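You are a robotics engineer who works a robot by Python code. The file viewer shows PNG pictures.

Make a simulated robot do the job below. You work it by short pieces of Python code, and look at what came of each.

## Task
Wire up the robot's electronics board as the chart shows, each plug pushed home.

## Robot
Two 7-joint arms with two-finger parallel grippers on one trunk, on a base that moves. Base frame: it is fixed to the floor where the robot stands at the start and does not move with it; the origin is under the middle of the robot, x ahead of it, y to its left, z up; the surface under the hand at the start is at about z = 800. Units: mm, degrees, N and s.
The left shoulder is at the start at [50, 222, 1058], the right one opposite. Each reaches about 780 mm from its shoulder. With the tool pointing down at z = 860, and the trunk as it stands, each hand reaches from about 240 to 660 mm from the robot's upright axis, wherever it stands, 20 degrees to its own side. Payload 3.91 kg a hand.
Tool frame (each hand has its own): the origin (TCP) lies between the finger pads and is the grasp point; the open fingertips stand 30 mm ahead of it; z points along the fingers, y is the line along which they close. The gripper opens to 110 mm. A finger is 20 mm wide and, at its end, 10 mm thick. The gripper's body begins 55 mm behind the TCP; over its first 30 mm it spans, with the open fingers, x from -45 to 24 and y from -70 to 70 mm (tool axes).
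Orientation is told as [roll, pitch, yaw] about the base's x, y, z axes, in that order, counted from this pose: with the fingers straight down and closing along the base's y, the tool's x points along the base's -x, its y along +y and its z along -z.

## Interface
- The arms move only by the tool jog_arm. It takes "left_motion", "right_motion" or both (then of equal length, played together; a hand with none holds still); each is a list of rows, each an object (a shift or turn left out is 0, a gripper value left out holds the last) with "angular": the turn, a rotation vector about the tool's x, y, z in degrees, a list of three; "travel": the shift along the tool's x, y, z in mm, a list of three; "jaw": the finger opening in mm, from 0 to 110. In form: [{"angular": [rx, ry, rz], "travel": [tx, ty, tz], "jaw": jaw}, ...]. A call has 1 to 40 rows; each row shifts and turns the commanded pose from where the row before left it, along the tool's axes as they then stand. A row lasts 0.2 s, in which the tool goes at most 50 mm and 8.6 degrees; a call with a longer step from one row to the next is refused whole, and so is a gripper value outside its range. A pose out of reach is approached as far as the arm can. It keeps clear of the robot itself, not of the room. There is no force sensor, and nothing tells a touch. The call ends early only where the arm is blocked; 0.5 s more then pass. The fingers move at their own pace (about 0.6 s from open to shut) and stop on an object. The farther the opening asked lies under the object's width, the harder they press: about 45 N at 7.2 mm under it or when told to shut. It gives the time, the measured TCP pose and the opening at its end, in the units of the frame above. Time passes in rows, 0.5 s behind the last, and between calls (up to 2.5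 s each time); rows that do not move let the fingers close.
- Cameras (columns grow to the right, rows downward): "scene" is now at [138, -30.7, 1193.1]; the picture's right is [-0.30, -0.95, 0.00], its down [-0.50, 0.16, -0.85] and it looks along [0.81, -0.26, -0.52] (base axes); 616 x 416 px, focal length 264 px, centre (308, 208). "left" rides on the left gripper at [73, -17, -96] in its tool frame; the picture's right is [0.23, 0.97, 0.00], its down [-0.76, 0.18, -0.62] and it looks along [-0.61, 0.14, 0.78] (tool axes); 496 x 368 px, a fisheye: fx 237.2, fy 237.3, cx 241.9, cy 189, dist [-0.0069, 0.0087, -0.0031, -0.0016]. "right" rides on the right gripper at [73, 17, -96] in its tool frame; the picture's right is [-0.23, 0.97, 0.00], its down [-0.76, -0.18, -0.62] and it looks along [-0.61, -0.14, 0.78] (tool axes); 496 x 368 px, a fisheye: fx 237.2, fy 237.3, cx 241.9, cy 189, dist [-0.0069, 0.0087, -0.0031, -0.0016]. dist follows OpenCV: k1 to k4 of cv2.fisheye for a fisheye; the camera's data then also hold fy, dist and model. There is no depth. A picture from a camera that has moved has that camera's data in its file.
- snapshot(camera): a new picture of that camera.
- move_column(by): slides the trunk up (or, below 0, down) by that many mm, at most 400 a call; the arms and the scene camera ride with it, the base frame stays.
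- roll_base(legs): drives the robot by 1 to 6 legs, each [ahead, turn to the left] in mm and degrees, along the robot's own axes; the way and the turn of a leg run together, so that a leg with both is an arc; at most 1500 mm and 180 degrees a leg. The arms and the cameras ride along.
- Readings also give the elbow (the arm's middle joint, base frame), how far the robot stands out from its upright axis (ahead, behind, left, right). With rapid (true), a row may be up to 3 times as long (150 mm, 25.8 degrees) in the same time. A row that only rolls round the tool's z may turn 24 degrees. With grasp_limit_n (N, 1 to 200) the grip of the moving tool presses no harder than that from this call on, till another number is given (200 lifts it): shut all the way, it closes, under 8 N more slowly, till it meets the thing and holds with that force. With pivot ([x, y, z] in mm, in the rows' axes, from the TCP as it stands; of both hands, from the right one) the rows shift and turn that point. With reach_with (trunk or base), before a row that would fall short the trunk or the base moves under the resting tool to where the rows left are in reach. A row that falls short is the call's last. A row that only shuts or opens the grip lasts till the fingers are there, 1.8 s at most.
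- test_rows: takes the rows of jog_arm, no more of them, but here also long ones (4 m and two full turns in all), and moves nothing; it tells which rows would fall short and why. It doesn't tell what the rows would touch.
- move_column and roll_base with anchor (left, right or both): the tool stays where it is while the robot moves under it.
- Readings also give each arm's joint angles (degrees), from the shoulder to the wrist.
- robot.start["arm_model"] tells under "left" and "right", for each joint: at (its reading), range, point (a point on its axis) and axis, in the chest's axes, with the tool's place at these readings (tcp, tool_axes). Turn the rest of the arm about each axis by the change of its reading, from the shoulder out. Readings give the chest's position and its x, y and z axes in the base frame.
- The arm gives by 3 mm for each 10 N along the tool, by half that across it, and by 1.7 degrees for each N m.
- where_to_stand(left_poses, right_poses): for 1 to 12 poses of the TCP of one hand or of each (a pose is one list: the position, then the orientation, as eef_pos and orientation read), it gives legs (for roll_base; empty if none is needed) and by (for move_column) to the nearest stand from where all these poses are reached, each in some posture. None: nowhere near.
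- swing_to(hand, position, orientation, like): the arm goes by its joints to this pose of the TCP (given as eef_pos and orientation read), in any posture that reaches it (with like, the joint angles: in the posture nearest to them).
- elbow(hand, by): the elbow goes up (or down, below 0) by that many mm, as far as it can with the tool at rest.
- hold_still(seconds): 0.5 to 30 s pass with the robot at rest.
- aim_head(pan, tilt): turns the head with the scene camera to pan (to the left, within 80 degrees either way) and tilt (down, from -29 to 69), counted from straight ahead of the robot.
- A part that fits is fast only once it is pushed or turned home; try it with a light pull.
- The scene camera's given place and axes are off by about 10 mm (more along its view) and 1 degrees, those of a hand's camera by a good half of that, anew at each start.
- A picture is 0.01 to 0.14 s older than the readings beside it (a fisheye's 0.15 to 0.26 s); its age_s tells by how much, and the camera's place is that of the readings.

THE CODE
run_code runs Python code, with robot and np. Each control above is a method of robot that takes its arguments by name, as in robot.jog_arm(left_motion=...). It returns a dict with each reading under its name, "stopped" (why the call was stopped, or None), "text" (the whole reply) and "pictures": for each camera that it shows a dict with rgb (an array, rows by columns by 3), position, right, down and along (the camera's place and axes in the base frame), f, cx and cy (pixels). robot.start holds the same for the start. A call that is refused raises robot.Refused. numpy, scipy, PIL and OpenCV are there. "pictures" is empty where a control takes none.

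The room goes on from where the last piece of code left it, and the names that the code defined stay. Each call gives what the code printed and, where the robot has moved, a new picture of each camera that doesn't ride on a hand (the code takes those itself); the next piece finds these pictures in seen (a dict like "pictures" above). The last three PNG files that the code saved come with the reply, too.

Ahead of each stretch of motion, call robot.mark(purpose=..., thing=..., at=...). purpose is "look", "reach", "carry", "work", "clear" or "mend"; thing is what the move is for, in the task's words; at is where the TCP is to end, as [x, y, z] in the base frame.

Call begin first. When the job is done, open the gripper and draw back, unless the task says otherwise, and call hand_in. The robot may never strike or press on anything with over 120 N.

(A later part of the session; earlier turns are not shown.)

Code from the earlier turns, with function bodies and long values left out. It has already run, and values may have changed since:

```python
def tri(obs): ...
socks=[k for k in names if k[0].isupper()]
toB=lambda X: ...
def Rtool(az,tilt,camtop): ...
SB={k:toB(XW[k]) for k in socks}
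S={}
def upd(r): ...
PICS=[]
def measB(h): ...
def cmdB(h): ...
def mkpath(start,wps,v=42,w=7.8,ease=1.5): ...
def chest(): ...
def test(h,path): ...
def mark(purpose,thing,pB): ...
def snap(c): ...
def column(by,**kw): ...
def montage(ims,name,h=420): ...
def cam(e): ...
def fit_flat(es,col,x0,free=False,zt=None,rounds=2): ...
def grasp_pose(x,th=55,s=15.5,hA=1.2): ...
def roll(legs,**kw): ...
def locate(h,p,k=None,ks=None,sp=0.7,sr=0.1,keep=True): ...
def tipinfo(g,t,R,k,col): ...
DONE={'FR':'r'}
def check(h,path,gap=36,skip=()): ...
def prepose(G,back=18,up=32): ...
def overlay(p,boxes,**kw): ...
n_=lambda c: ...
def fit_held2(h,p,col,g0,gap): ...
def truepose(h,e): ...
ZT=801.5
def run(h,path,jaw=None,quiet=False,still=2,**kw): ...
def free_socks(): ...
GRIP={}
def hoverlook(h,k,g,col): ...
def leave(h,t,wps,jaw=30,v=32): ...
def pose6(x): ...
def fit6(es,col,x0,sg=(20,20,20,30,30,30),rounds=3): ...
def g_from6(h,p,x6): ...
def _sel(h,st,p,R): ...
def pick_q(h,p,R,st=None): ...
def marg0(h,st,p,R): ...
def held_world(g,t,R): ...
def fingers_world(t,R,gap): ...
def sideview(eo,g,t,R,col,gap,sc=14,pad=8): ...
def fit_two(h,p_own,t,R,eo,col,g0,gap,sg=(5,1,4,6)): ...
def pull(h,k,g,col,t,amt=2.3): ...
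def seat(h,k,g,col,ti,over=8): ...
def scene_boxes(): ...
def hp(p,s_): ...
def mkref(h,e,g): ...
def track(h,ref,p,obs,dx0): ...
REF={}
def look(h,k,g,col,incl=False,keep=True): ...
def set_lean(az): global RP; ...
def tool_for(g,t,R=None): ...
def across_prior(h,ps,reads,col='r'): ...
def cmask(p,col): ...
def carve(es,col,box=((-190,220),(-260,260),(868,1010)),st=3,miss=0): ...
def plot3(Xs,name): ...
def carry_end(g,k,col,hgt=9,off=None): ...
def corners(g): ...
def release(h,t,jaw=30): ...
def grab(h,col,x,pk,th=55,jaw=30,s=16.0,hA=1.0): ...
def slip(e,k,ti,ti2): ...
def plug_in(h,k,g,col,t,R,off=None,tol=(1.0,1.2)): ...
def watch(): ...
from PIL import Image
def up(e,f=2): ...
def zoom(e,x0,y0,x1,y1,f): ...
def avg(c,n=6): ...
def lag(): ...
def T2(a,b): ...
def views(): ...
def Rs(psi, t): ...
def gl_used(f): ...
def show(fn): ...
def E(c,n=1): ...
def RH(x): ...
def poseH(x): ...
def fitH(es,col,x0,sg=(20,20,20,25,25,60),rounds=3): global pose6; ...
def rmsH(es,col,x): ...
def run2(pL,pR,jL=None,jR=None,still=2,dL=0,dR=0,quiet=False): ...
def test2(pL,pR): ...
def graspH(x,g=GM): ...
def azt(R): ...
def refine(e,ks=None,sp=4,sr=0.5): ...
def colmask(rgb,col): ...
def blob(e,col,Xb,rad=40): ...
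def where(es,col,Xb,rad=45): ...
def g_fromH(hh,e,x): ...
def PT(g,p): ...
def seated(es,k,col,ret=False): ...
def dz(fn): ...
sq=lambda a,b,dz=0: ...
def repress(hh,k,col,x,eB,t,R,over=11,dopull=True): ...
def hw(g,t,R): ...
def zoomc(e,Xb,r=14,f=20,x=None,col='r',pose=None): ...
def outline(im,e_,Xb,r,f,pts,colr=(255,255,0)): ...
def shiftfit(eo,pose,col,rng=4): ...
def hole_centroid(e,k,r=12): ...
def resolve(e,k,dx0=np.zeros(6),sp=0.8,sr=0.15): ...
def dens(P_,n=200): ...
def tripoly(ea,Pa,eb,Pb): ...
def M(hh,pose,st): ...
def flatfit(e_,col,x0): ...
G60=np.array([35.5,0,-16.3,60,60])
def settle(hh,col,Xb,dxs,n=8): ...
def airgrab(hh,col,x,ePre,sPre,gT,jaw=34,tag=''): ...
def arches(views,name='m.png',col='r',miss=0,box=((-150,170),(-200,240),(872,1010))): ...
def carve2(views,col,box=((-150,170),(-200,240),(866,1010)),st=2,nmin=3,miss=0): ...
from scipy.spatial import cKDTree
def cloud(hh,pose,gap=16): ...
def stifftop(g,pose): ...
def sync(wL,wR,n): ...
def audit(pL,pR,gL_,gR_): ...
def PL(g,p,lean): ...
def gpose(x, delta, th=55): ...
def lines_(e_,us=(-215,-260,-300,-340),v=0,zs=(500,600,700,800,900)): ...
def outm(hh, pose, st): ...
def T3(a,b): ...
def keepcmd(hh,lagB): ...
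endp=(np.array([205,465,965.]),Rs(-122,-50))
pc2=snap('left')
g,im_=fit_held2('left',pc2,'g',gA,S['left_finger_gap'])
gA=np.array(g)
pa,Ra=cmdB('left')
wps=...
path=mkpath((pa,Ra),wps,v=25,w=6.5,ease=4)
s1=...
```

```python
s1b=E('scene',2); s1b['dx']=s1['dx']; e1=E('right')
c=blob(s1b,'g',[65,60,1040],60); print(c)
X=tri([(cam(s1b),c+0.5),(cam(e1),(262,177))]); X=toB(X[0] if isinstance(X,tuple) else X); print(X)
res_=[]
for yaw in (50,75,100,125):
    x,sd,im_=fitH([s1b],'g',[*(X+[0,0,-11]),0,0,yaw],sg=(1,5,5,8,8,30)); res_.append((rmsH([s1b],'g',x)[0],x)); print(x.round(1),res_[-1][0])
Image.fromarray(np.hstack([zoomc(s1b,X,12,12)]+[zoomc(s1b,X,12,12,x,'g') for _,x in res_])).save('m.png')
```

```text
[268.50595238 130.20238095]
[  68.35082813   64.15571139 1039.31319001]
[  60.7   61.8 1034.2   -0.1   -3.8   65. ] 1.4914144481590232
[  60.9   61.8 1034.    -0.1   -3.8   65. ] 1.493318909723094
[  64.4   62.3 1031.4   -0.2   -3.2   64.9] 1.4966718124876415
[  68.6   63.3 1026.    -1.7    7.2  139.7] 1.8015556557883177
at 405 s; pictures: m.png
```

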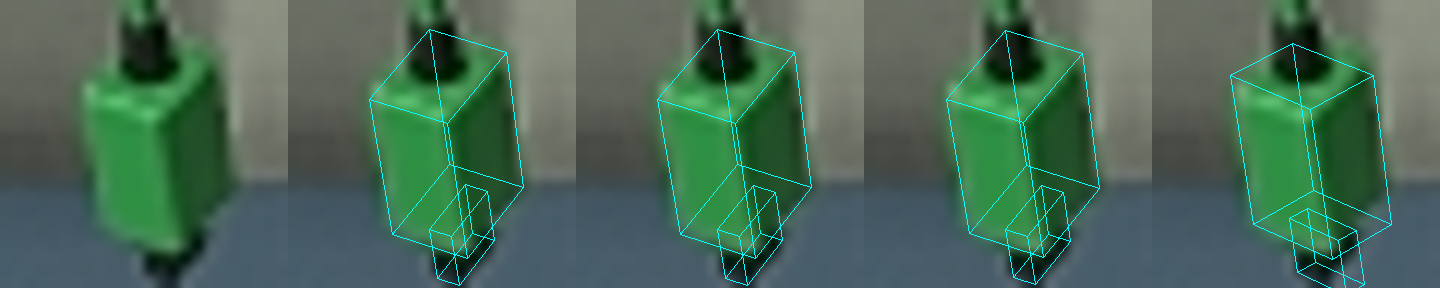

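```python
h='right'
xB=np.array([66,62.5,1030,0,-3,65.]); G=graspH(xB,G60)
a_=G[1][:,2].copy(); a_[2]=0; a_/=np.linalg.norm(a_)
pre=(G[0]-58*a_+[0,0,22],G[1])
path=mkpath(cmdB('right'),[pre],v=25); check('right',path)
mark('reach','free plug of the green cable for COLOUR',pre[0])
run('right',path,jaw=38)
X=settle('right','g',xB[:3]+[0,0,11],s1['dx'])
e2=E('right',3); s2_=refine(E('scene',3),['S1','S2','D1','PWR','BAT','IN','OUT','CLAW'])
x,sd,im_=fitH([s2_,e2],'g',np.r_[X+[0,0,-10],xB[3:]]); print(x.round(1),rmsH([s2_,e2],'g',x))
Image.fromarray(np.hstack([zoomc(s2_,X,12,16),zoomc(s2_,X,12,16,x,'g'),zoomc(e2,X,32,6),zoomc(e2,X,32,6,x,'g')])).save('m.png')
```

```text
5 rows; margin 39 | every row is in reach | [('finger', 'plugM2', 187.9, 4), ('finger', 'plugM3', 189.8, 4), ('finger', 'plugM1', 194.2, 4), ('finger', 'plugD2', 195.3, 4)]
right at [  29.5   -2.1 1085.9] err [ 0.8  0.7 -1.2] [-0.1 -0.2  0.1] gap 37.4 q [84, 29, -74, 104, 81, -74, 8] zc 1200.6
[  62.3   67.4 1042.3]
[  63.2   67.6 1041.2]
[  63.    67.7 1041.4]
[  63.    67.6 1041.3]
refine ['S1', 'S2', 'D1', 'PWR', 'BAT', 'IN', 'OUT', 'CLAW'] [-0.43 -0.42  0.47 -0.04  0.06  0.02] rms px 0.04
[  61.5   65.5 1032.4    0.1   -1.1   63.4] [1.8607627360900716, 0.9608158358893235]
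at 408 s; pictures: scene, m.png
```

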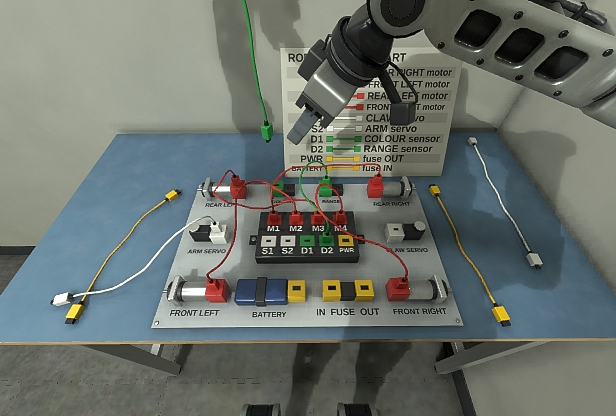

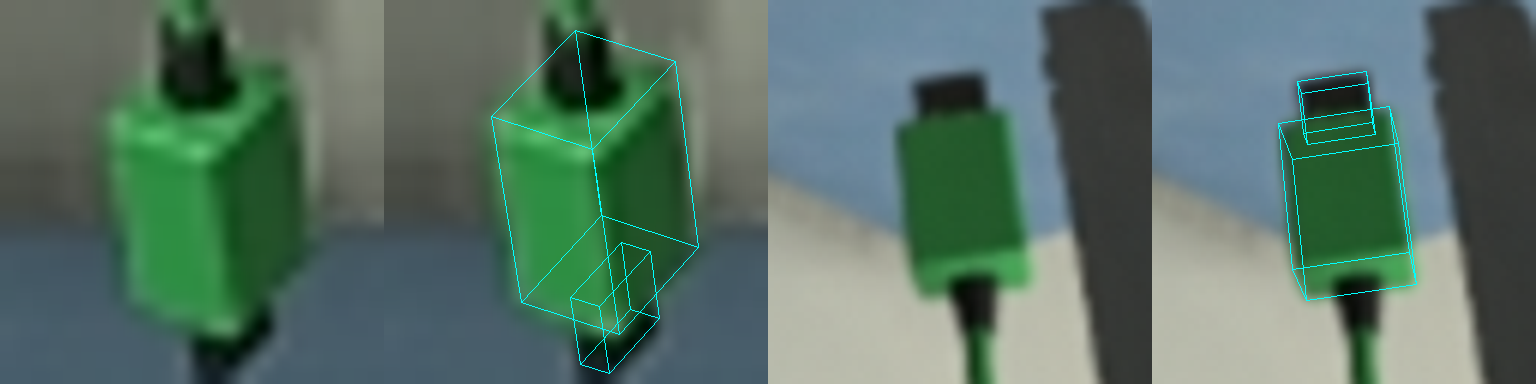

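```python
h='right'
gB,e5,x2=airgrab('right','g',x,e2,s2_,G60,tag='free plug of the green cable for COLOUR')
if gB is not None:
    s5=E('scene',4); s5['dx']=s2_['dx']; t,R=truepose('right',e5)
    g2,sd=fit_two('right',e5['p'],t,R,s5,'g',gB,S['right_finger_gap']); print(np.round(g2,2),np.round(sd,2))
    X=x2[:3]+[0,0,10]
    Image.fromarray(np.hstack([zoomc(s5,X,16,12),zoomc(s5,X,16,12,pose=held_world(gB,t,R),col='g'),zoomc(s5,X,16,12,pose=held_world(g2,t,R),col='g')])).save('m2.png')
```

```text
6 rows; margin 40 | every row is in reach | [('finger', 'plugM1', 169.2, 5), ('finger', 'plugM2', 172.5, 5), ('finger', 'plugM3', 183.8, 3), ('finger', 'plugD2', 194.8, 1)]
right at [  50.8   50.  1066.9] err [-0.3 -0.5 -1.2] [-0.2 -0.  -0.2] gap 34.0 q [84, 19, -77, 93, 78, -72, 10] zc 1200.8
x [  61.1   66.2 1031.3    0.2   -1.2   63.2] [1.694785866638938, 2.18136347104352, 1.2933108527182093]
g [ 35.67  -0.83 -19.29  60.15  60.15] [ 0.1 -0.  -0.3] | own stereo [ 36.11  -1.1  -22.06  58.51  58.51]
gap 15.4 None
held [ 35.87   0.14 -19.29  60.15  60.15]
[ 35.51   0.21 -18.59  58.64  60.15] [0.22 0.14 0.25 0.72]
at 412 s; pictures: scene, m.png, m2.png
```

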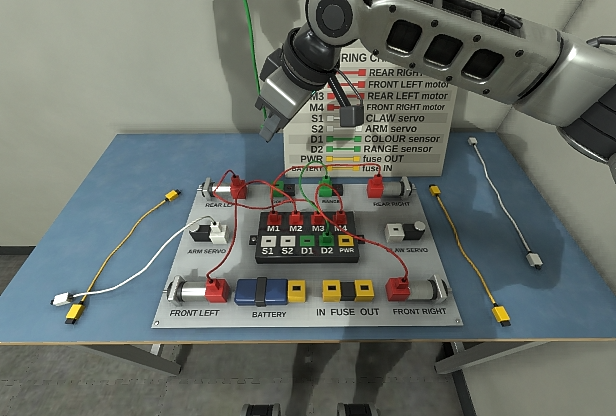

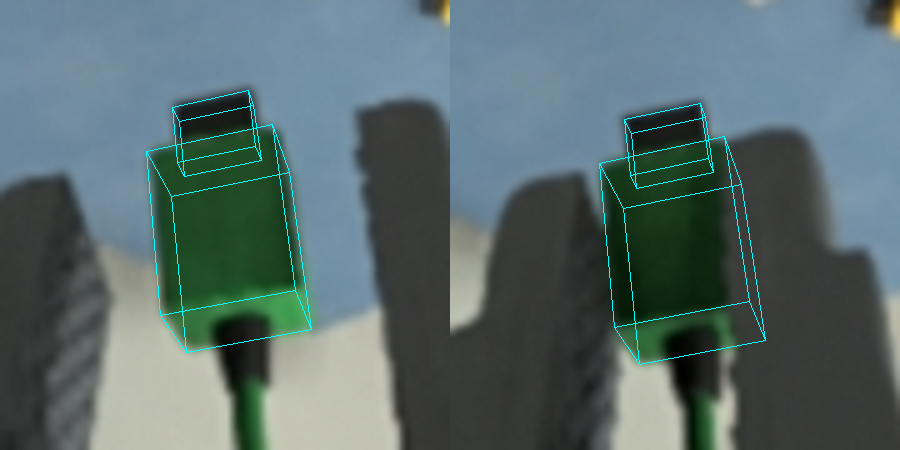

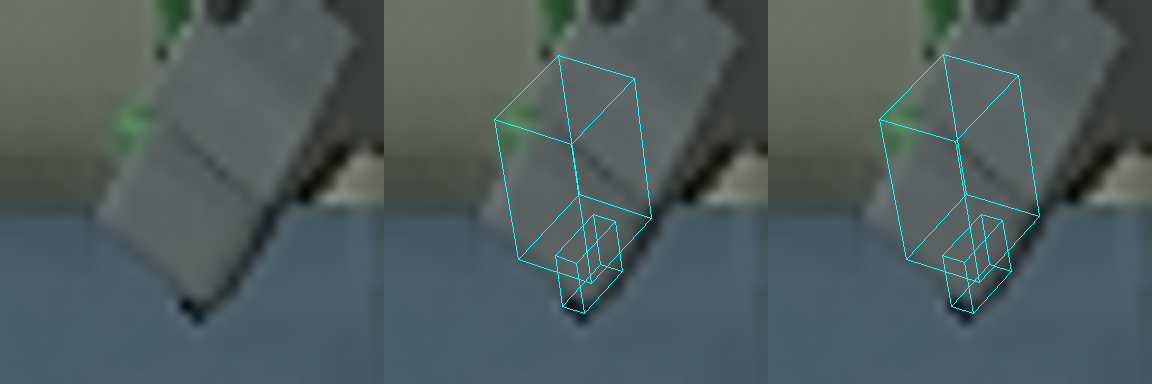

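```python
gB=np.array([35.75,0.15,-19.0,59.8,60.15]); GRIP['right']['g']=gB
set_lean(0); sk=np.array(SB['COL'],float); offc=np.array([0,0,-1.0])
wR=[PL(gB,(85,68,1015),40),PL(gB,(125,73,975),8),PL(gB,(138,75,915),0),PL(gB,(135,74,875),0),PL(gB,sk+[0,0,8.8+9],0)]
wR=[(p_-offc,R_) for p_,R_ in wR]
wL=[PL(gA,(105,150,1205),-102),PL(gA,(145,185,1130),-94),PL(gA,(165,200,1055),-90),PL(gA,(168,200,1005),-90),PL(gA,(168,198,985),-90)]
pL,pR=sync(wL,wR,[4,5,4,3,3])
audit(pL,pR,gA,gB); check('right',pR,gap=16,skip=('COL',)); check('left',pL,gap=16); print(test2(pL,pR))
```

```text
hands apart [110, 110, 107, 103, 96, 89, 81, 74, 68, 68, 68, 68, 68, 68, 68, 69, 69, 69, 69]
cable span [217, 214, 210, 207, 204, 200, 197, 193, 191, 190, 190, 190, 189, 186, 184, 183, 183, 183, 184]
left max step 21.2 1.6
right max step 16.7 6.4
19 rows; margin 20 | every row is in reach | [('finger', 'COLm', 23.1, 18), ('finger', 'board', 54.1, 18), ('finger', 'table', 58.6, 18), ('cam', 'plugM1', 60.8, 18)]
19 rows; margin 14 | every row is in reach | [('finger', 'plugRL', 124.1, 18), ('finger', 'RLb', 143.1, 18), ('finger', 'RLm', 148.6, 18), ('body', 'back', 166.6, 15)]
every row is in reach
at 412 s; pictures: scene
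```

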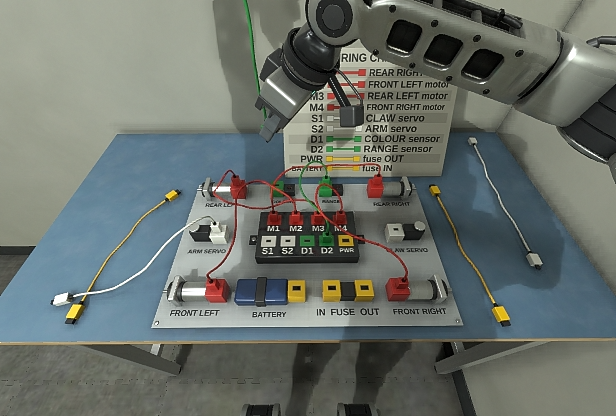

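```python
h='right'; set_lean(0)
mark('carry','green plug for COLOUR',wR[-1][0])
run2(pL,pR)
e,t,R,ti=hoverlook('right','COL',gB,'g')
eo=refine(E('left',3),['COL','S2','S1','D1','PWR','BAT','IN'],sp=1.5,sr=0.3)
print(hole_centroid(e,'COL'),e['obs'].get('COL'),t-measB('right')[0])
g2,sd=fit_two('right',e['p'],t,R,eo,'g',gB,S['right_finger_gap']); print(np.round(g2,2),np.round(sd,2),tipinfo(g2,t,R,'COL','g'))
Xc=sk+[0,0,15]
Image.fromarray(np.hstack([zoomc(eo,Xc,20,10),outline(zoomc(eo,Xc,20,10,pose=held_world(gB,t,R),col='g'),eo,Xc,20,10,[sk+[2*i_,5.3*j_,0] for i_,j_ in((1,1),(1,-1),(-1,-1),(-1,1))]),zoomc(eo,Xc,20,10,pose=held_world(g2,t,R),col='g')])).save('m.png')
Image.fromarray(np.hstack([up(e['p'],2)[:560,100:860],up(eo['p'],2)[:560,100:860]])).save('m2.png')
```

```text
left at [ 165.5  220.5 1026.8] err [-1.9  0.3  2.8] [ 0.1 -0.  -0.4] gap 15.7 q [90, 31, -97, 41, 130, -81, -85]
right at [116.3  72.3 889. ] err [ 2.6 -1.4 -1.1] [-0.1 -0.   0.2] gap 15.4 q [71, -4, -92, 62, 44, -71, 75]
 tip [ 1.68 -1.37  9.52] rot [-0.2  0.2  0.1] n 1 trk -1 lag [ 1.8 -1.3 -0.4]
  seen ['COL']
refine ['COL', 'S2', 'S1', 'BAT', 'IN'] [ 0.75 -0.26 -0.27  0.17  0.05 -0.36] rms px 0.15
(array([232.74212738, 124.96035954]), array([232.97783324, 125.5254122 ])) [232.98248876 125.54172907] [-0.82844057  0.13405339  0.62902051]
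[ 36.73   0.48 -18.91  60.55  60.15] [0.15 0.15 0.07 0.25] (array([ 1.70909141, -1.03787026,  8.53749438]), array([-0.14939178, -0.59835723,  0.14661219]))
at 416 s; pictures: scene, a.png, m.png, m2.png
```

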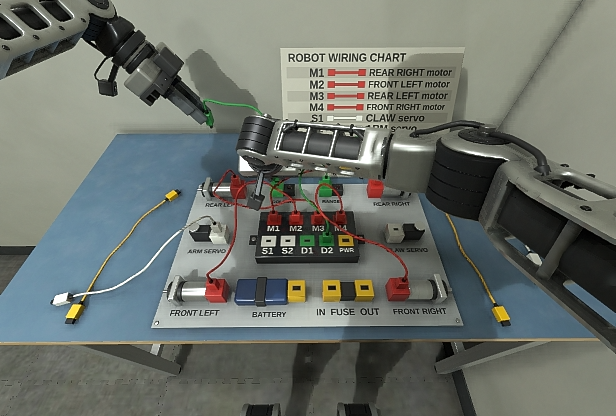

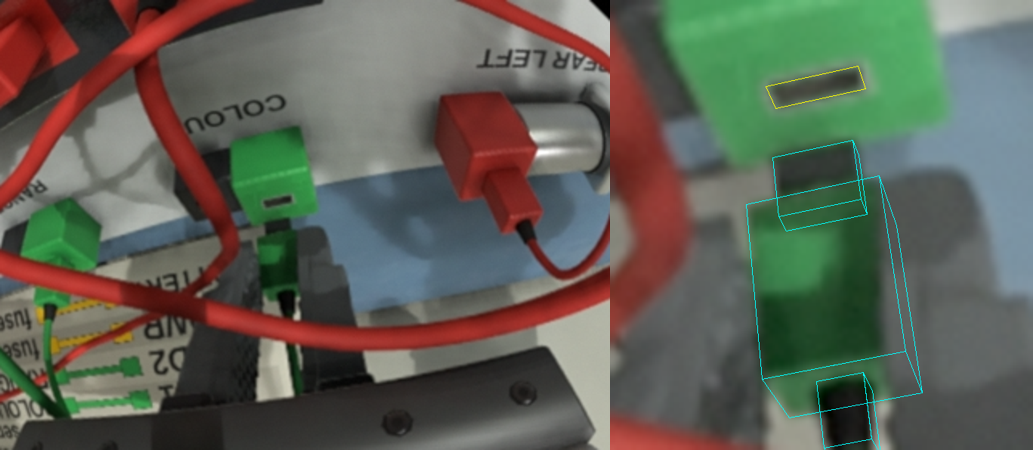

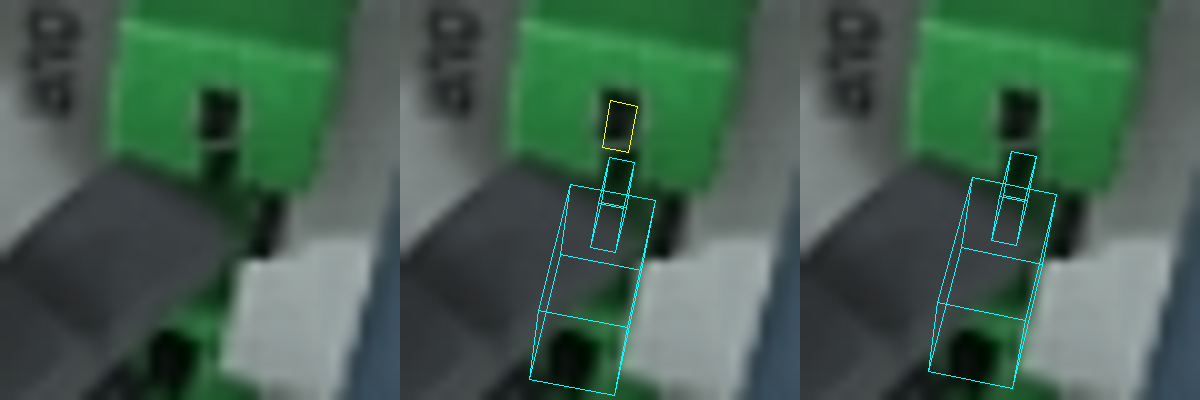

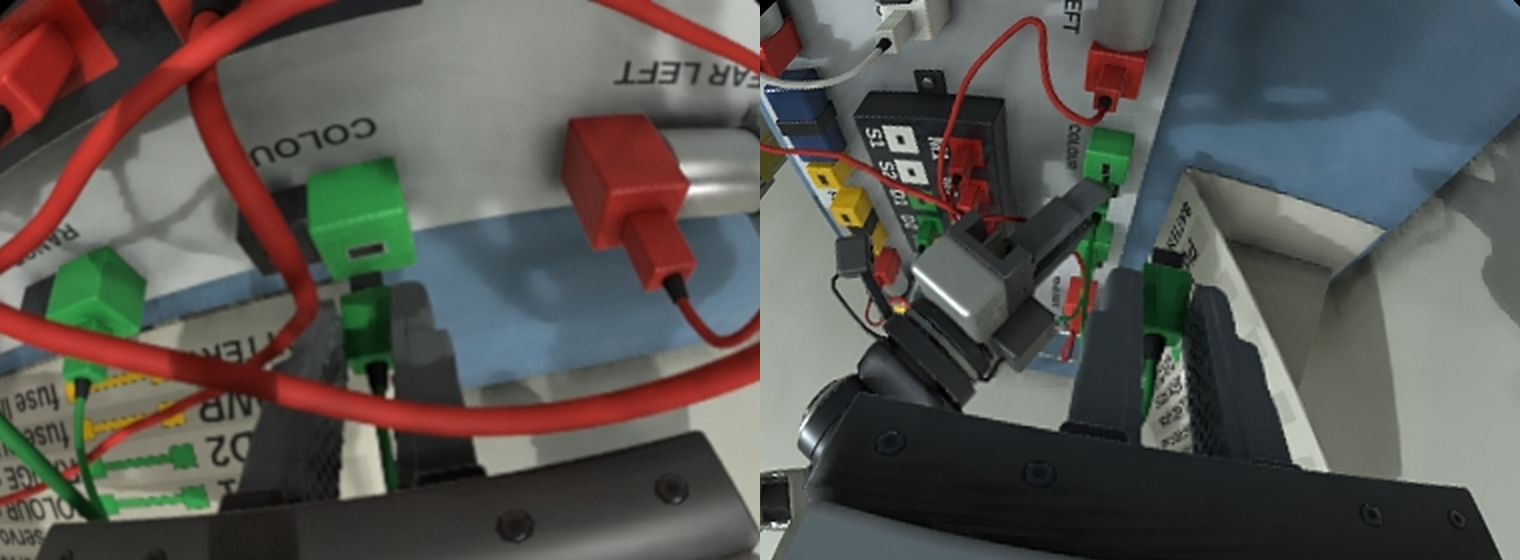

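```python
h='right'
ok,e,t,R=plug_in('right','COL',gB,'g',t,R,off=(0,0.1))
print(ok)
```

```text
tip [ 0.05 -0.04  1.22] rot [-0.2 -0.3 -0.4] n 0 trk 0.47 lag [ 1.6 -1.2 -1.6]
 tip [-0.16  0.36 -2.32] rot [-0.1 -0.6 -0.3] n 0 trk 0.45 lag [ 1.2 -0.9  0.5]
 tip [-1.27 -0.22 -7.67] rot [-0.3 -1.  -0.5] n 0 trk 0.4 lag [-0.2 -1.4  7.4]
 tip [ 0.24  0.74 -7.69] rot [-0.3  0.  -0.3] n 0 trk 0.43 lag [ 2.1 -0.4 -3.6]
 slip 0.81
NOT HOME
False
at 420 s; pictures: scene, a.png
```

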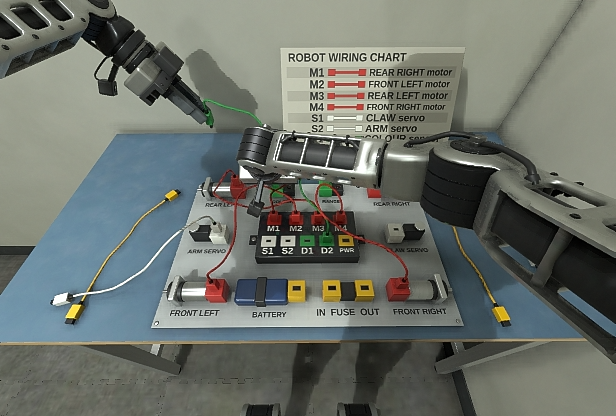

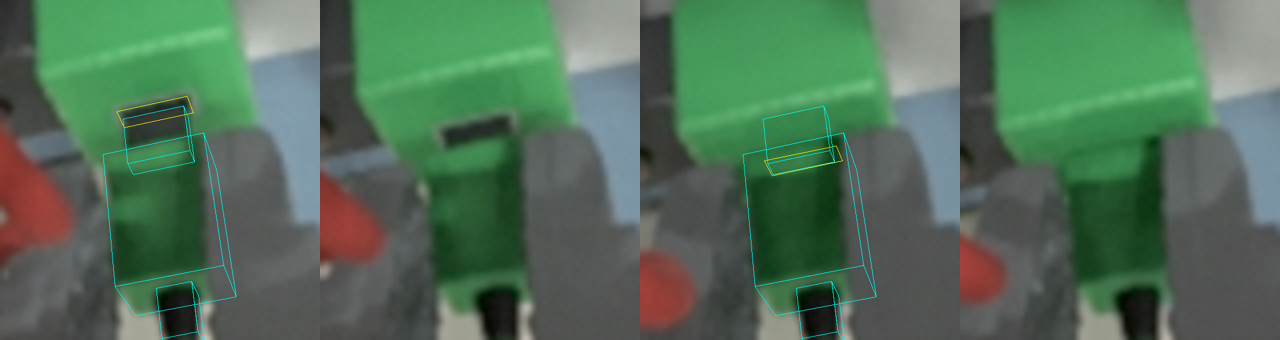

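```python
dz(track); dz(mkref)
eP=PICS[-2]; eQ=PICS[-1]
for e_ in (eP,eQ):
    d_,q_=track('right',REF['right'][1],e_['p'],e_['obs'],REF['right'][1]['e']['dx']*0.5)
    e2_=dict(e_); e2_['dx']=d_; print(q_,tipinfo(gB,*truepose('right',e2_),'COL','g'))
eo=refine(E('left',4),['S2','S1','D1','PWR','BAT','IN'],sp=1.5,sr=0.3)
Xc=sk+[0,0,8]
sqr=[sk+[15*i_,15*j_,0] for i_,j_ in((1,1),(1,-1),(-1,-1),(-1,1))]
e2_['p']=avg('right',4)
Image.fromarray(np.hstack([zoomc(e2_,Xc,40,6),outline(zoomc(e2_,Xc,40,6,[*sk,0,0,0],'g'),e2_,Xc,40,6,sqr),outline(zoomc(eo,Xc,20,12,[*sk,0,0,0],'g'),eo,Xc,20,12,sqr)])).save('m.png')
```

```text
track: intool h p call2 =>m; list obs call1 store_deref(ks) ks to_bool pop_jump_if_false(to L3) toW np .array ks get_iter j swap2 build_list0 swap2 get_iter for_iter(to L2) =>j; SB j [] list_append2 jump_backward(to L1) end_for ; swap2 =>j; call1 call1 jump_forward(to L4) None store_deref(W) np .array list obs .values call0 call1 call1 store_deref(uvo) np .array dx0 float call2 =>d; np .array 0.8 build_list1 3 * 0.12 build_list1 3 * + call1 store_deref(pri) (2.2, 1.0) get_iter for_iter(to L13) =>s_; hp p s_ call2 store_deref(F) ref 'F' [] s_ [] store_deref(F0) np .sqrt F0 2 ** .mean call0 call1 store_deref(sc) F F0 h p ref sc build_tuple6 <code object res at 0x7fc12e289080, file "code81", line 41> make_function set_function_attribute(closure) =>res; W dx0 h ks p pri uvo build_tuple7 <code object oth at 0x7fc12e2b47b0, file "code81", line 44> make_function set_function_attribute(closure) =>oth; range 10 call1 get_iter for_iter(to L12) =>it; res d call1 =>r, oth; d call1 =>r2; np .array 0.1 build_list1 3 * 0.03 build_list1 3 * + call1 =>st; np .stack range 6 call1 get_iter i swap2 build_list0 swap2 get_iter for_iter(to L8) =>i, res; d np .eye 6 call1 i [] st, i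 [] * + call1 r - st, i [] / list_append2 jump_backward(to L7) end_for ; swap2 =>i; -1 call2 =>J; np .stack range 6 call1 get_iter i swap2 build_list0 swap2 get_iter for_iter(to L10) =>i, oth; d np .eye 6 call1 i [] st, i [] * + call1 r2 - st, i [] / list_append2 jump_backward(to L9) end_for ; swap2 =>i; -1 call2 =>J2; 1 1 r 2 ** .mean 1 call1 0.12249999999999998 / + 2 ** / None None build_slice2 None build_tuple2 [] np .ones 3 call1 * 0.15 * =>w; J .reshape -1 6 call2 =>Jf; w .ravel call0 =>wf; np .linalg .solve Jf .T Jf wf None None build_slice2 None build_tuple2 [] * @ J2 .T J2 @ + Jf .T wf r .ravel call0 * @ J2 .T r2 @ + call2 unary_negative =>dd; d dd += =>d; np .abs dd st / call1 .max call0 0.1 compare_op(bool(<)) pop_jump_if_true(to L11) jump_backward(to L6) ; jump_backward(to L5) end_for ; jump_backward(to L5) end_for ; d float np .sqrt r 2 ** .mean 1 call1 call1 0.45 compare_op(<) .mean call0 call1 build_tuple2 RET; swap2 ; swap2 =>j; reraise0 swap2 ; swap2 =>i; reraise0 swap2 ; swap2 =>i; reraise0

mkref: cam e call1 =>q, q; 'rgb' [] .shape None 2 binary_slice unpack_sequence2 =>H, W; np .mgrid 0 H build_slice2 0 W build_slice2 build_tuple2 [] unpack_sequence2 =>vv, uu; np .c_ uu .ravel call0 0.5 + vv .ravel call0 0.5 + build_tuple2 [] =>uv; ray q, uv call2 Rz yawB call1 @ =>d; toB q 'position' [] call1 =>o; ZB o 2 [] - np .minimum d None None build_slice2 2 build_tuple2 [] -1e-06 call2 / =>tt, o; d, tt None None build_slice2 None build_tuple2 [] * + =>X; np .abs X None None build_slice2 0 build_tuple2 [] call1 186 compare_op(<) np .abs X None None build_slice2 1 build_tuple2 [] call1 277 compare_op(<) & =>good; 10000.0 tt, good unary_invert store_subscr np .zeros len tt call1 bool call2 =>bad; np .full len tt call1 10000.0 call2 =>bt; scene_boxes call0 get_iter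 for_iter(to L4) unpack_sequence3 =>lo; =>hi; =>gd; np .errstate 'ignore' ('divide',) call1 before_with ; np .array lo call1 o - d / =>a; np .array hi call1 o - d / =>b; None None None call2 ; np .minimum a b call2 .max 1 call1 =>t0; np .maximum a b call2 .min 1 call1 =>t1; t0 t1 compare_op(<) t0 0 compare_op(>) & =>hit; gd to_bool pop_jump_if_false(to L3) np .where hit t0 tt compare_op(<) & t0 tt call3 =>tt; jump_backward(to L1) np .where hit t0 bt compare_op(<) & t0 bt call3 =>bt; jump_backward(to L1) end_for ; binary_dilation bt, tt compare_op(<) .reshape H, W call2 3 ('iterations',) call2 =>bad; tt .reshape H, W call2 =>D; minimum_filter D 5 call2 =>Dm; np .where D Dm - 0.08 Dm * compare_op(>) Dm D call3 =>D; o, d D .reshape -1 1 call2 * + =>X; intool h, q call2 =>m; uv proj m gr_pose g call1 0 [] call2 0 [] - =>lim; D .ravel call0 330 compare_op(<) bad .ravel call0 unary_invert & np .hypot uv None None build_slice2 0 build_tuple2 [] q 'cx' [] - uv None None build_slice2 1 build_tuple2 [] q 'cy' [] - call2 235 compare_op(<) & uv None None build_slice2 1 build_tuple2 [] 6 compare_op(>) & uv None None build_slice2 1 build_tuple2 [] 195 compare_op(<) & lim None None build_slice2 1 build_tuple2 [] -30 compare_op(<) np .abs lim None None build_slice2 0 build_tuple2 [] call1 48 compare_op(>) | & =>ok; hp q 1.0 call2 =>f; np .hypot cv2 .Sobel f cv2 .CV_32F 1 0 call4 cv2 .Sobel f cv2 .CV_32F 0 1 call4 call2 .sum 2 call1 .ravel call0 =>G; np .where ok call1 0 [] =>i; i np .argsort G i [] unary_negative call1 None 2500 binary_slice [] =>i; dict e toW X i [] call1 uv i [] (2.2, 1.0) get_iter s_ swap2 build_map0 swap2 get_iter for_iter(to L6) =>s_; s_ hp q s_ call2 .reshape -1 3 call2 i [] map_add2 jump_backward(to L5) end_for ; swap2 =>s_; ('e', 'X', 'uv', 'F') call4 RET; push_exc_info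 with_except_start to_bool pop_jump_if_true(to L7) reraise2 ; pop_except ; ; jump_backward_no_interrupt(to L2) copy3 pop_except reraise1 swap2 ; swap2 =>s_; reraise0

0.3984 (array([-0.3588141 ,  0.5085586 , -8.61420879]), array([-0.28992738, -0.96309195, -0.43581649]))
0.4312 (array([-0.20613399,  0.48577074, -8.69325926]), array([-0.24697291,  0.10175299, -0.38370168]))
refine ['S2', 'S1', 'D1', 'BAT'] [ 0.04 -0.    0.05 -0.01 -0.03 -0.02] rms px 0.02
at 420 s; pictures: m.png
```

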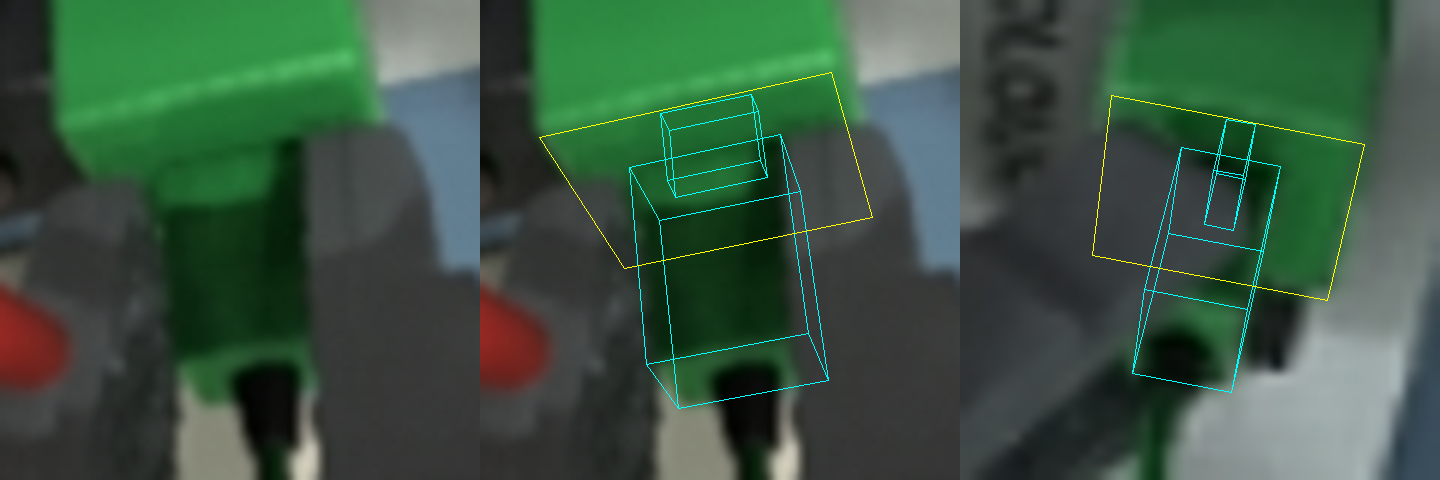

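```python
DONE['COL']='g'
def look(h,k,g,col,incl=False,keep=True):
    p=snap(h)
    e,t,R=locate(h,p,k,ks=[j for j in socks if j not in DONE and (incl or j!=k)],keep=keep); q_=-1
    if incl: REF[h]=(k,mkref(h,e,g))
    elif h in REF and REF[h][0]==k:
        d,q_=track(h,REF[h][1],p,e['obs'],0.5*REF[h][1]['e']['dx']+0.5*e['dx'])
        if q_>0.28: e['dx']=d; t,R=truepose(h,e)
    ti,ro=tipinfo(g,t,R,k,col)
    print(' tip',ti.round(2),'rot',ro.round(1),'n',len(e['obs']),'trk',round(q_,2),'lag',(t-cmdB(h)[0]).round(1))
    return e,t,R,ti
tC=truepose('right',e2_)[0]
h='right'
mark('clear','green plug in COLOUR',[40,-190,1085])
release('right',tC,30)
pc,Rc=cmdB('right')
wR=[(pc+[-16,0,24],Rc),(pc+[-28,0,60],Rc),(pc+[-36,-3,165],Rtool(5,28,False)),(np.array([65,-50,1085.]),Rtool(35,28,False)),(np.array([40,-190,1080.]),Rtool(85,28,False))]
pR=mkpath(cmdB('right'),wR,v=32); check('right',pR,gap=30,skip=('COL','plugCOL'))
h='left'; set_lean(0); sk=np.array(SB['D1'],float); offL=np.array([-2,-1,2.5])
wL=[PL(gA,(120,150,1000),-60),PL(gA,(35,75,990),-15),PL(gA,(-22,28,925),0),PL(gA,(-28,8,878),0),PL(gA,sk+[0,0,8.8+10],0)]
wL=[(p_-offL,R_) for p_,R_ in wL]
pL=mkpath(cmdB('left'),wL,v=24); check('left',pL,gap=16,skip=('D1',))
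dl=len(pR)-6; pL2=[cmdB('left')]*dl+pL; pR2=pR+[pR[-1]]*(len(pL2)-len(pR))
dd=[int(cKDTree(cloud('left',a)).query(cloud('right',b))[0].min()) for a,b in zip(pL2,pR2)]; print(dd)
sp_=[int(np.linalg.norm(stifftop(gA,a)-(np.array(SB['COL'])+[0,0,56]))) for a in pL]; print(sp_); tt=test2(pL2,pR2); print(tt)
if min(dd)>40 and max(sp_)<215 and tt.startswith('every'):
    run2([],pR[:dl],still=0,quiet=True)
    mark('carry','green plug for D1',wL[-1][0])
    run2(pL,pR[dl:])
    e,t,R,ti=hoverlook('left','D1',gA,'g')
    eo=E('right',3)
    Image.fromarray(np.hstack([up(e['p'],2)[:560,100:860],up(eo['p'],2)[:560,100:860]])).save('m2.png')
```

```text
18 rows; margin 20 | every row is in reach | [('finger', 'COLm', 17.2, 0), ('finger', 'board', 46.6, 0), ('finger', 'table', 51.1, 0), ('finger', 'RLm', 53.1, 0)]
19 rows; margin 19 | left hand would fall short: row 8, 9, 10, 11, 12, 13, 14, 15, 16, 17, 18, 19 (row 8: the arm would meet the other arm; short by 8.0 mm and 2.0 degrees; another posture of the arm reaches the last pose; with reach_with the robot lo | [('finger', 'plugD2', 14.6, 18), ('finger', 'hub', 25.5, 18), ('finger', 'plugM2', 43.2, 18), ('finger', 'plugM3', 43.3, 18)]
[75, 78, 78, 82, 79, 79, 95, 128, 162, 196, 229, 259, 280, 290, 294, 295, 290, 276, 255, 234, 215, 197, 182, 169, 159, 152, 146, 143, 142, 144, 145]
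[195, 191, 186, 182, 178, 174, 172, 172, 173, 177, 181, 183, 183, 183, 181, 178, 176, 175, 174]
every row is in reach
left at [-49.3   0.  895.6] err [-2.  -0.6  2.8] [-0.  -0.2 -0.2] gap 15.7 q [92, 6, -124, 115, 44, -76, 125]
right at [  42.7 -189.6 1078.8] err [ 2.7  0.4 -1.2] [ 0.1 -0.2 -0.2] gap 30.5 q [78, 52, -65, 96, 103, -85, -42]
 tip [-0.4   0.69 10.1 ] rot [-0.  -0.2 -0.4] n 4 trk -1 lag [-2.5 -0.1  2.5]
  seen ['CLAW', 'PWR', 'S2', 'S1']
at 429 s; pictures: scene, a.png, m2.png
```

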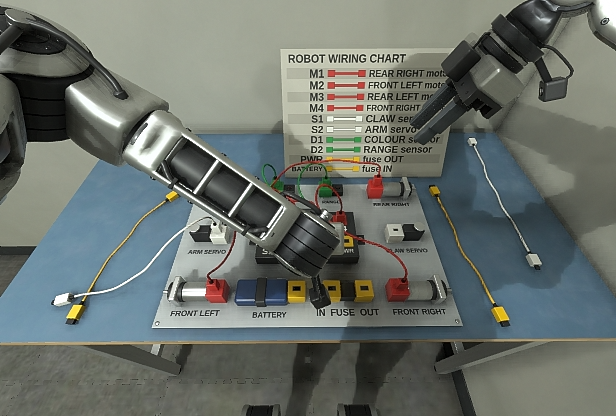

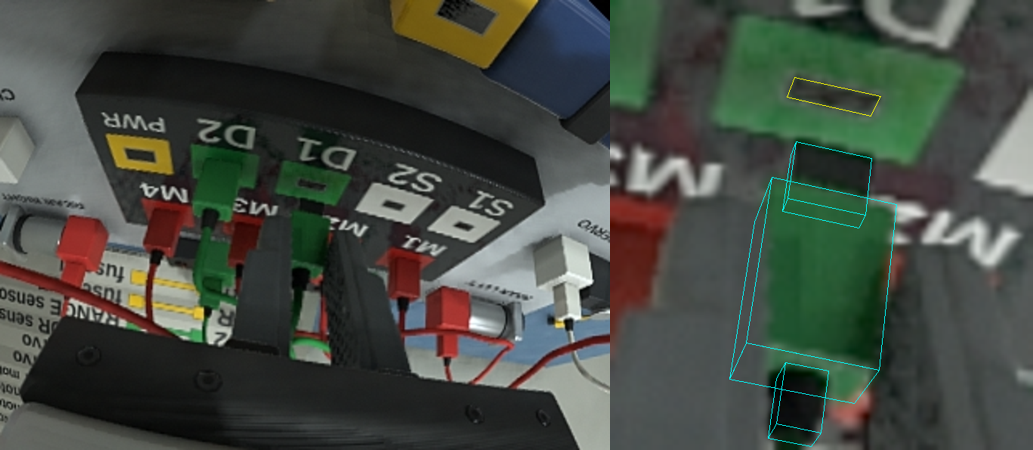

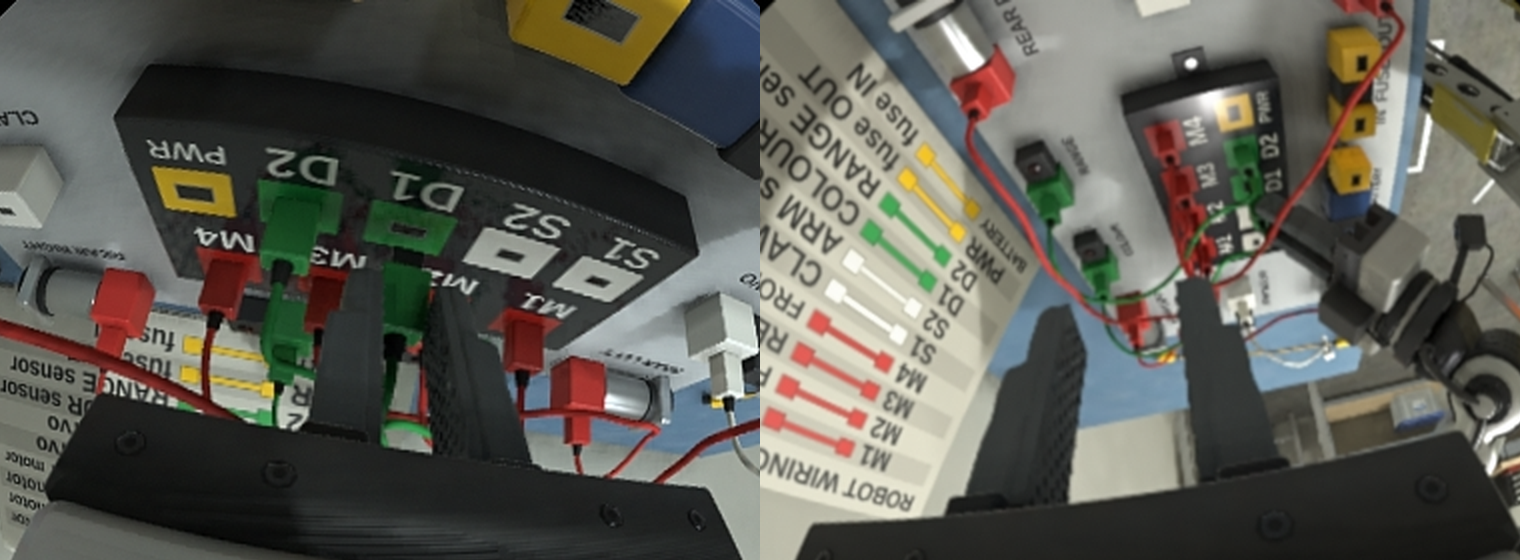

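```python
refine(eo,['PWR','S2','S1','OUT','IN','BAT'],sp=1.5,sr=0.3)
g2,sd=fit_two('left',e['p'],t,R,eo,'g',gA,S['left_finger_gap']); print(gA.round(2),np.round(g2,2),np.round(sd,2),tipinfo(g2,t,R,'D1','g'))
Xc=sk+[0,0,25]
a=np.hstack([zoomc(eo,Xc,22,10),outline(zoomc(eo,Xc,22,10,pose=held_world(gA,t,R),col='g'),eo,Xc,22,10,[sk+[2*i_,5.3*j_,0] for i_,j_ in((1,1),(1,-1),(-1,-1),(-1,1))]),zoomc(eo,Xc,22,10,pose=held_world(g2,t,R),col='g')])
Image.fromarray((255*(a/255.)**0.7).astype(np.uint8)).save('m.png')
eK=E('left',4); eK['dx']=e['dx']
a=np.hstack([zoomc(eK,Xc,36,7),zoomc(eK,Xc,36,7,pose=held_world(gA,t,R),col='g')])
Image.fromarray((255*(a/255.)**0.6).astype(np.uint8)).save('m2.png')
print([(kk,round(seated([eK],kk,cc),2)) for kk,cc in (('ARM','w'),('M1','r'),('M4','r'),('D2','g'))], seated([eo],'COL','g'), seated([eo],'RANGE','g'))
```

```text
refine ['PWR', 'OUT', 'IN', 'BAT'] [-2.61 -0.13 -2.12  0.1   0.05  0.41] rms px 0.26
[ 38.97   0.58 -22.26  55.19  55.19] [ 37.52   1.46 -23.5   57.91  55.19] [0.16 0.14 0.17 0.45] (array([ 1.26144795,  1.56235433, 11.5681449 ]), array([-0.05591954, -2.87685811, -0.39139437]))
[('ARM', np.float64(0.62)), ('M1', np.float64(0.37)), ('M4', np.float64(0.42)), ('D2', np.float64(0.06))] -0.4263142677506363 -0.38528493785989143
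at 429 s; pictures: m.png, m2.png
```

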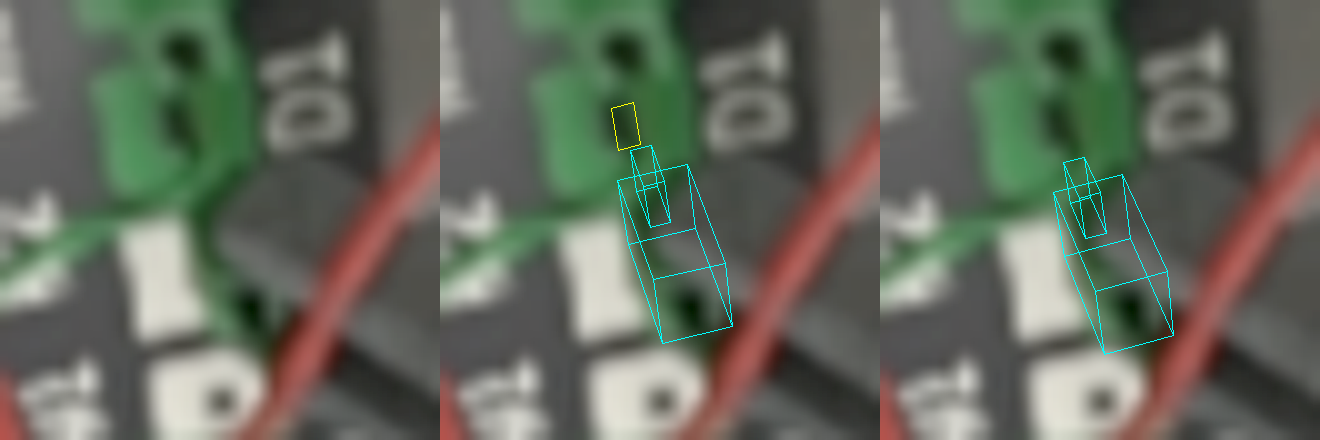

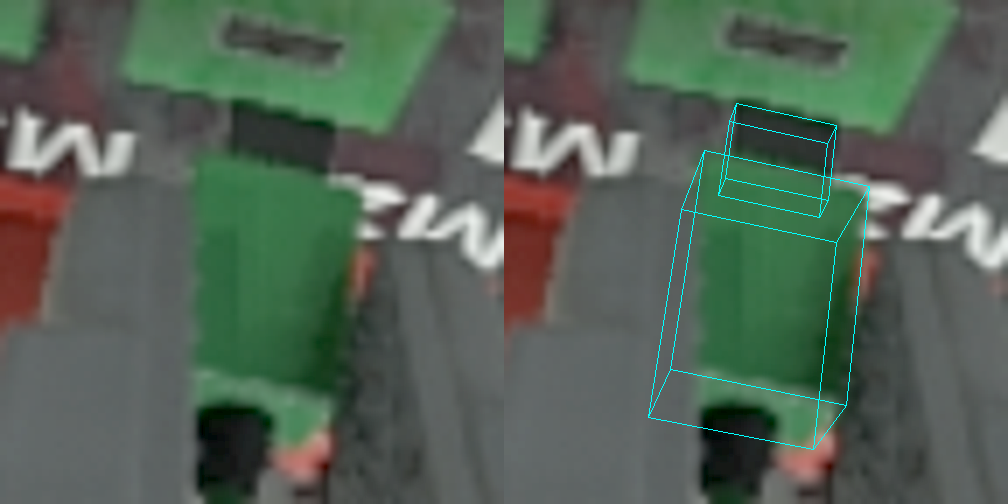

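```python
h='left'; set_lean(0)
ok,e,t,R=plug_in('left','D1',gA,'g',t,R,off=(-0.4,-0.1))
print(ok)
```

```text
tip [0.28 0.32 1.52] rot [-0.  -0.2  0.1] n 5 trk 0.92 lag [-2.   0.3  1.7]
 tip [-0.1  -0.01 -2.17] rot [-0.  -0.4  0.1] n 5 trk 0.88 lag [-2.1  0.3  3.9]
 tip [ 0.24 -0.32 -8.89] rot [-0.1 -1.1  0.3] n 5 trk 0.78 lag [-2.3  0.   9.3]
 tip [ 0.07 -0.28 -8.84] rot [-0.1 -0.   0.1] n 5 trk 0.83 lag [-1.5  0.1 -0.1]
 slip -0.04
OK
True
at 433 s; pictures: scene, a.png
```

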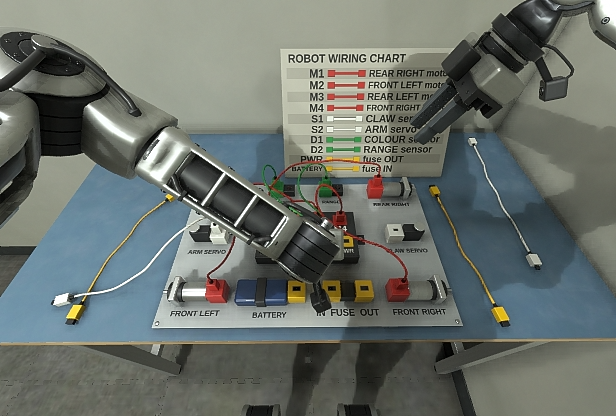

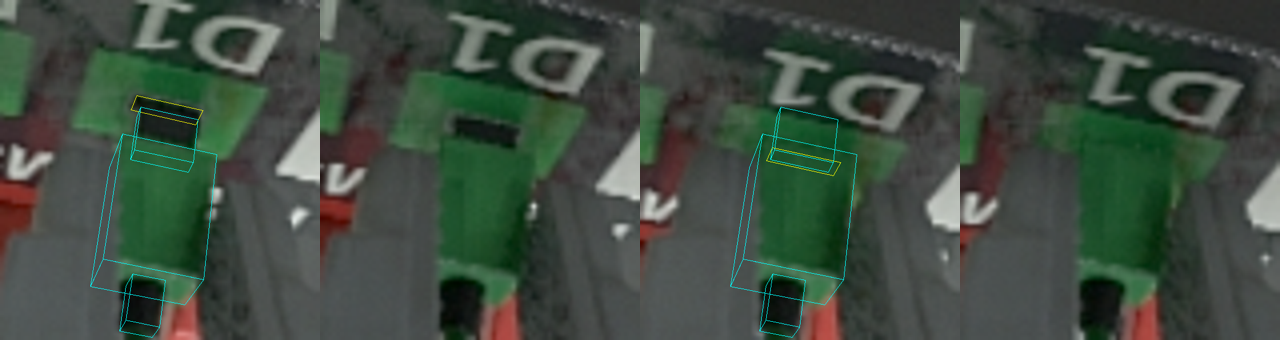

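```python
h='left'
xW=np.array([-138.0,475.6,107.0])
G=grasp_pose(xW,53,16,1.0); pre=prepose(G); pre=(pre[0]+[0,0,6],pre[1])
mark('clear','green plug in D1',cmdB('left')[0]+[-32,8,70])
release('left',t,28)
pc,Rc=cmdB('left')
wL=[(pc+[-17,0,24],Rc),(pc+[-32,5,70],Rc),(np.array([-85,60,1015.]),Rs(-12,22)),(np.array([-110,280,1015.]),Rs(-50,-15)),(pre[0]+[8,-20,55],Rs(-70,-46)),pre]
pL=mkpath(cmdB('left'),wL,v=42); check('left',pL,gap=30,skip=('D1','plugD1'))
print(M('left',G,chest()))
```

```text
19 rows; margin 11 | every row is in reach | [('finger', 'plugD2', 6.5, 0), ('finger', 'hub', 19.8, 0), ('finger', 'table', 40.0, 18), ('finger', 'board', 51.8, 0)]
17
at 434 s; pictures: scene
```

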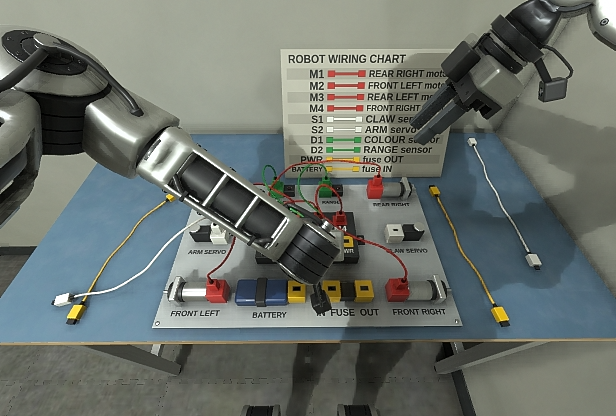

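```python
run('left',pL[:4],still=0,quiet=True)
mark('reach','free plug of the white ARM cable',pre[0])
run('left',pL[4:])
eP=E('left',2); pk=eP['p']; sP=refine(E('scene',4),['S1','S2','PWR','BAT','IN','OUT','CLAW'])
xf,r_,im_=flatfit(eP,'w',xW) if False else fit_flat([eP],'w',xW)[0::2]+(None,)
print(xf,r_)
x6,sd,ims=fit6([eP,sP],'w',[xf[0],xf[1],ZT+6,xf[2],0,0]); print(np.round(x6,1),np.round(sd,1))
Xw=np.array(x6[:3])
Image.fromarray(np.hstack([zoomc(eP,Xw+[3,-10,0],36,6),zoomc(eP,Xw+[3,-10,0],36,6,pose=pose6(x6),col='w'),zoomc(sP,Xw+[3,-10,0],18,12),zoomc(sP,Xw+[3,-10,0],18,12,pose=pose6(x6),col='w')])).save('m.png')
Image.fromarray(up(pk,2)).save('a_left.png'); Image.fromarray(up(sP['p'],2)).save('a_scene.png')
```

```text
left at [-127.3  439.   868.5] err [-0.8  1.   2. ] [-0.1 -0.1 -0. ] gap 27.8 q [87, 58, -131, 108, 59, -101, -12] zc 1197.8
refine ['S1', 'S2', 'PWR', 'BAT', 'IN', 'OUT', 'CLAW'] [-0.75 -0.46  0.56 -0.05  0.08 -0.03] rms px 0.03
[-137.89579527  478.44935396  106.29503682] 1.8104353446587604
[-137.8  476.9  809.8  106.     3.4    0. ] [0.  0.1 0.1 0.1 0.2 0.2]
at 439 s; pictures: scene, m.png, a_left.png, a_scene.png
```

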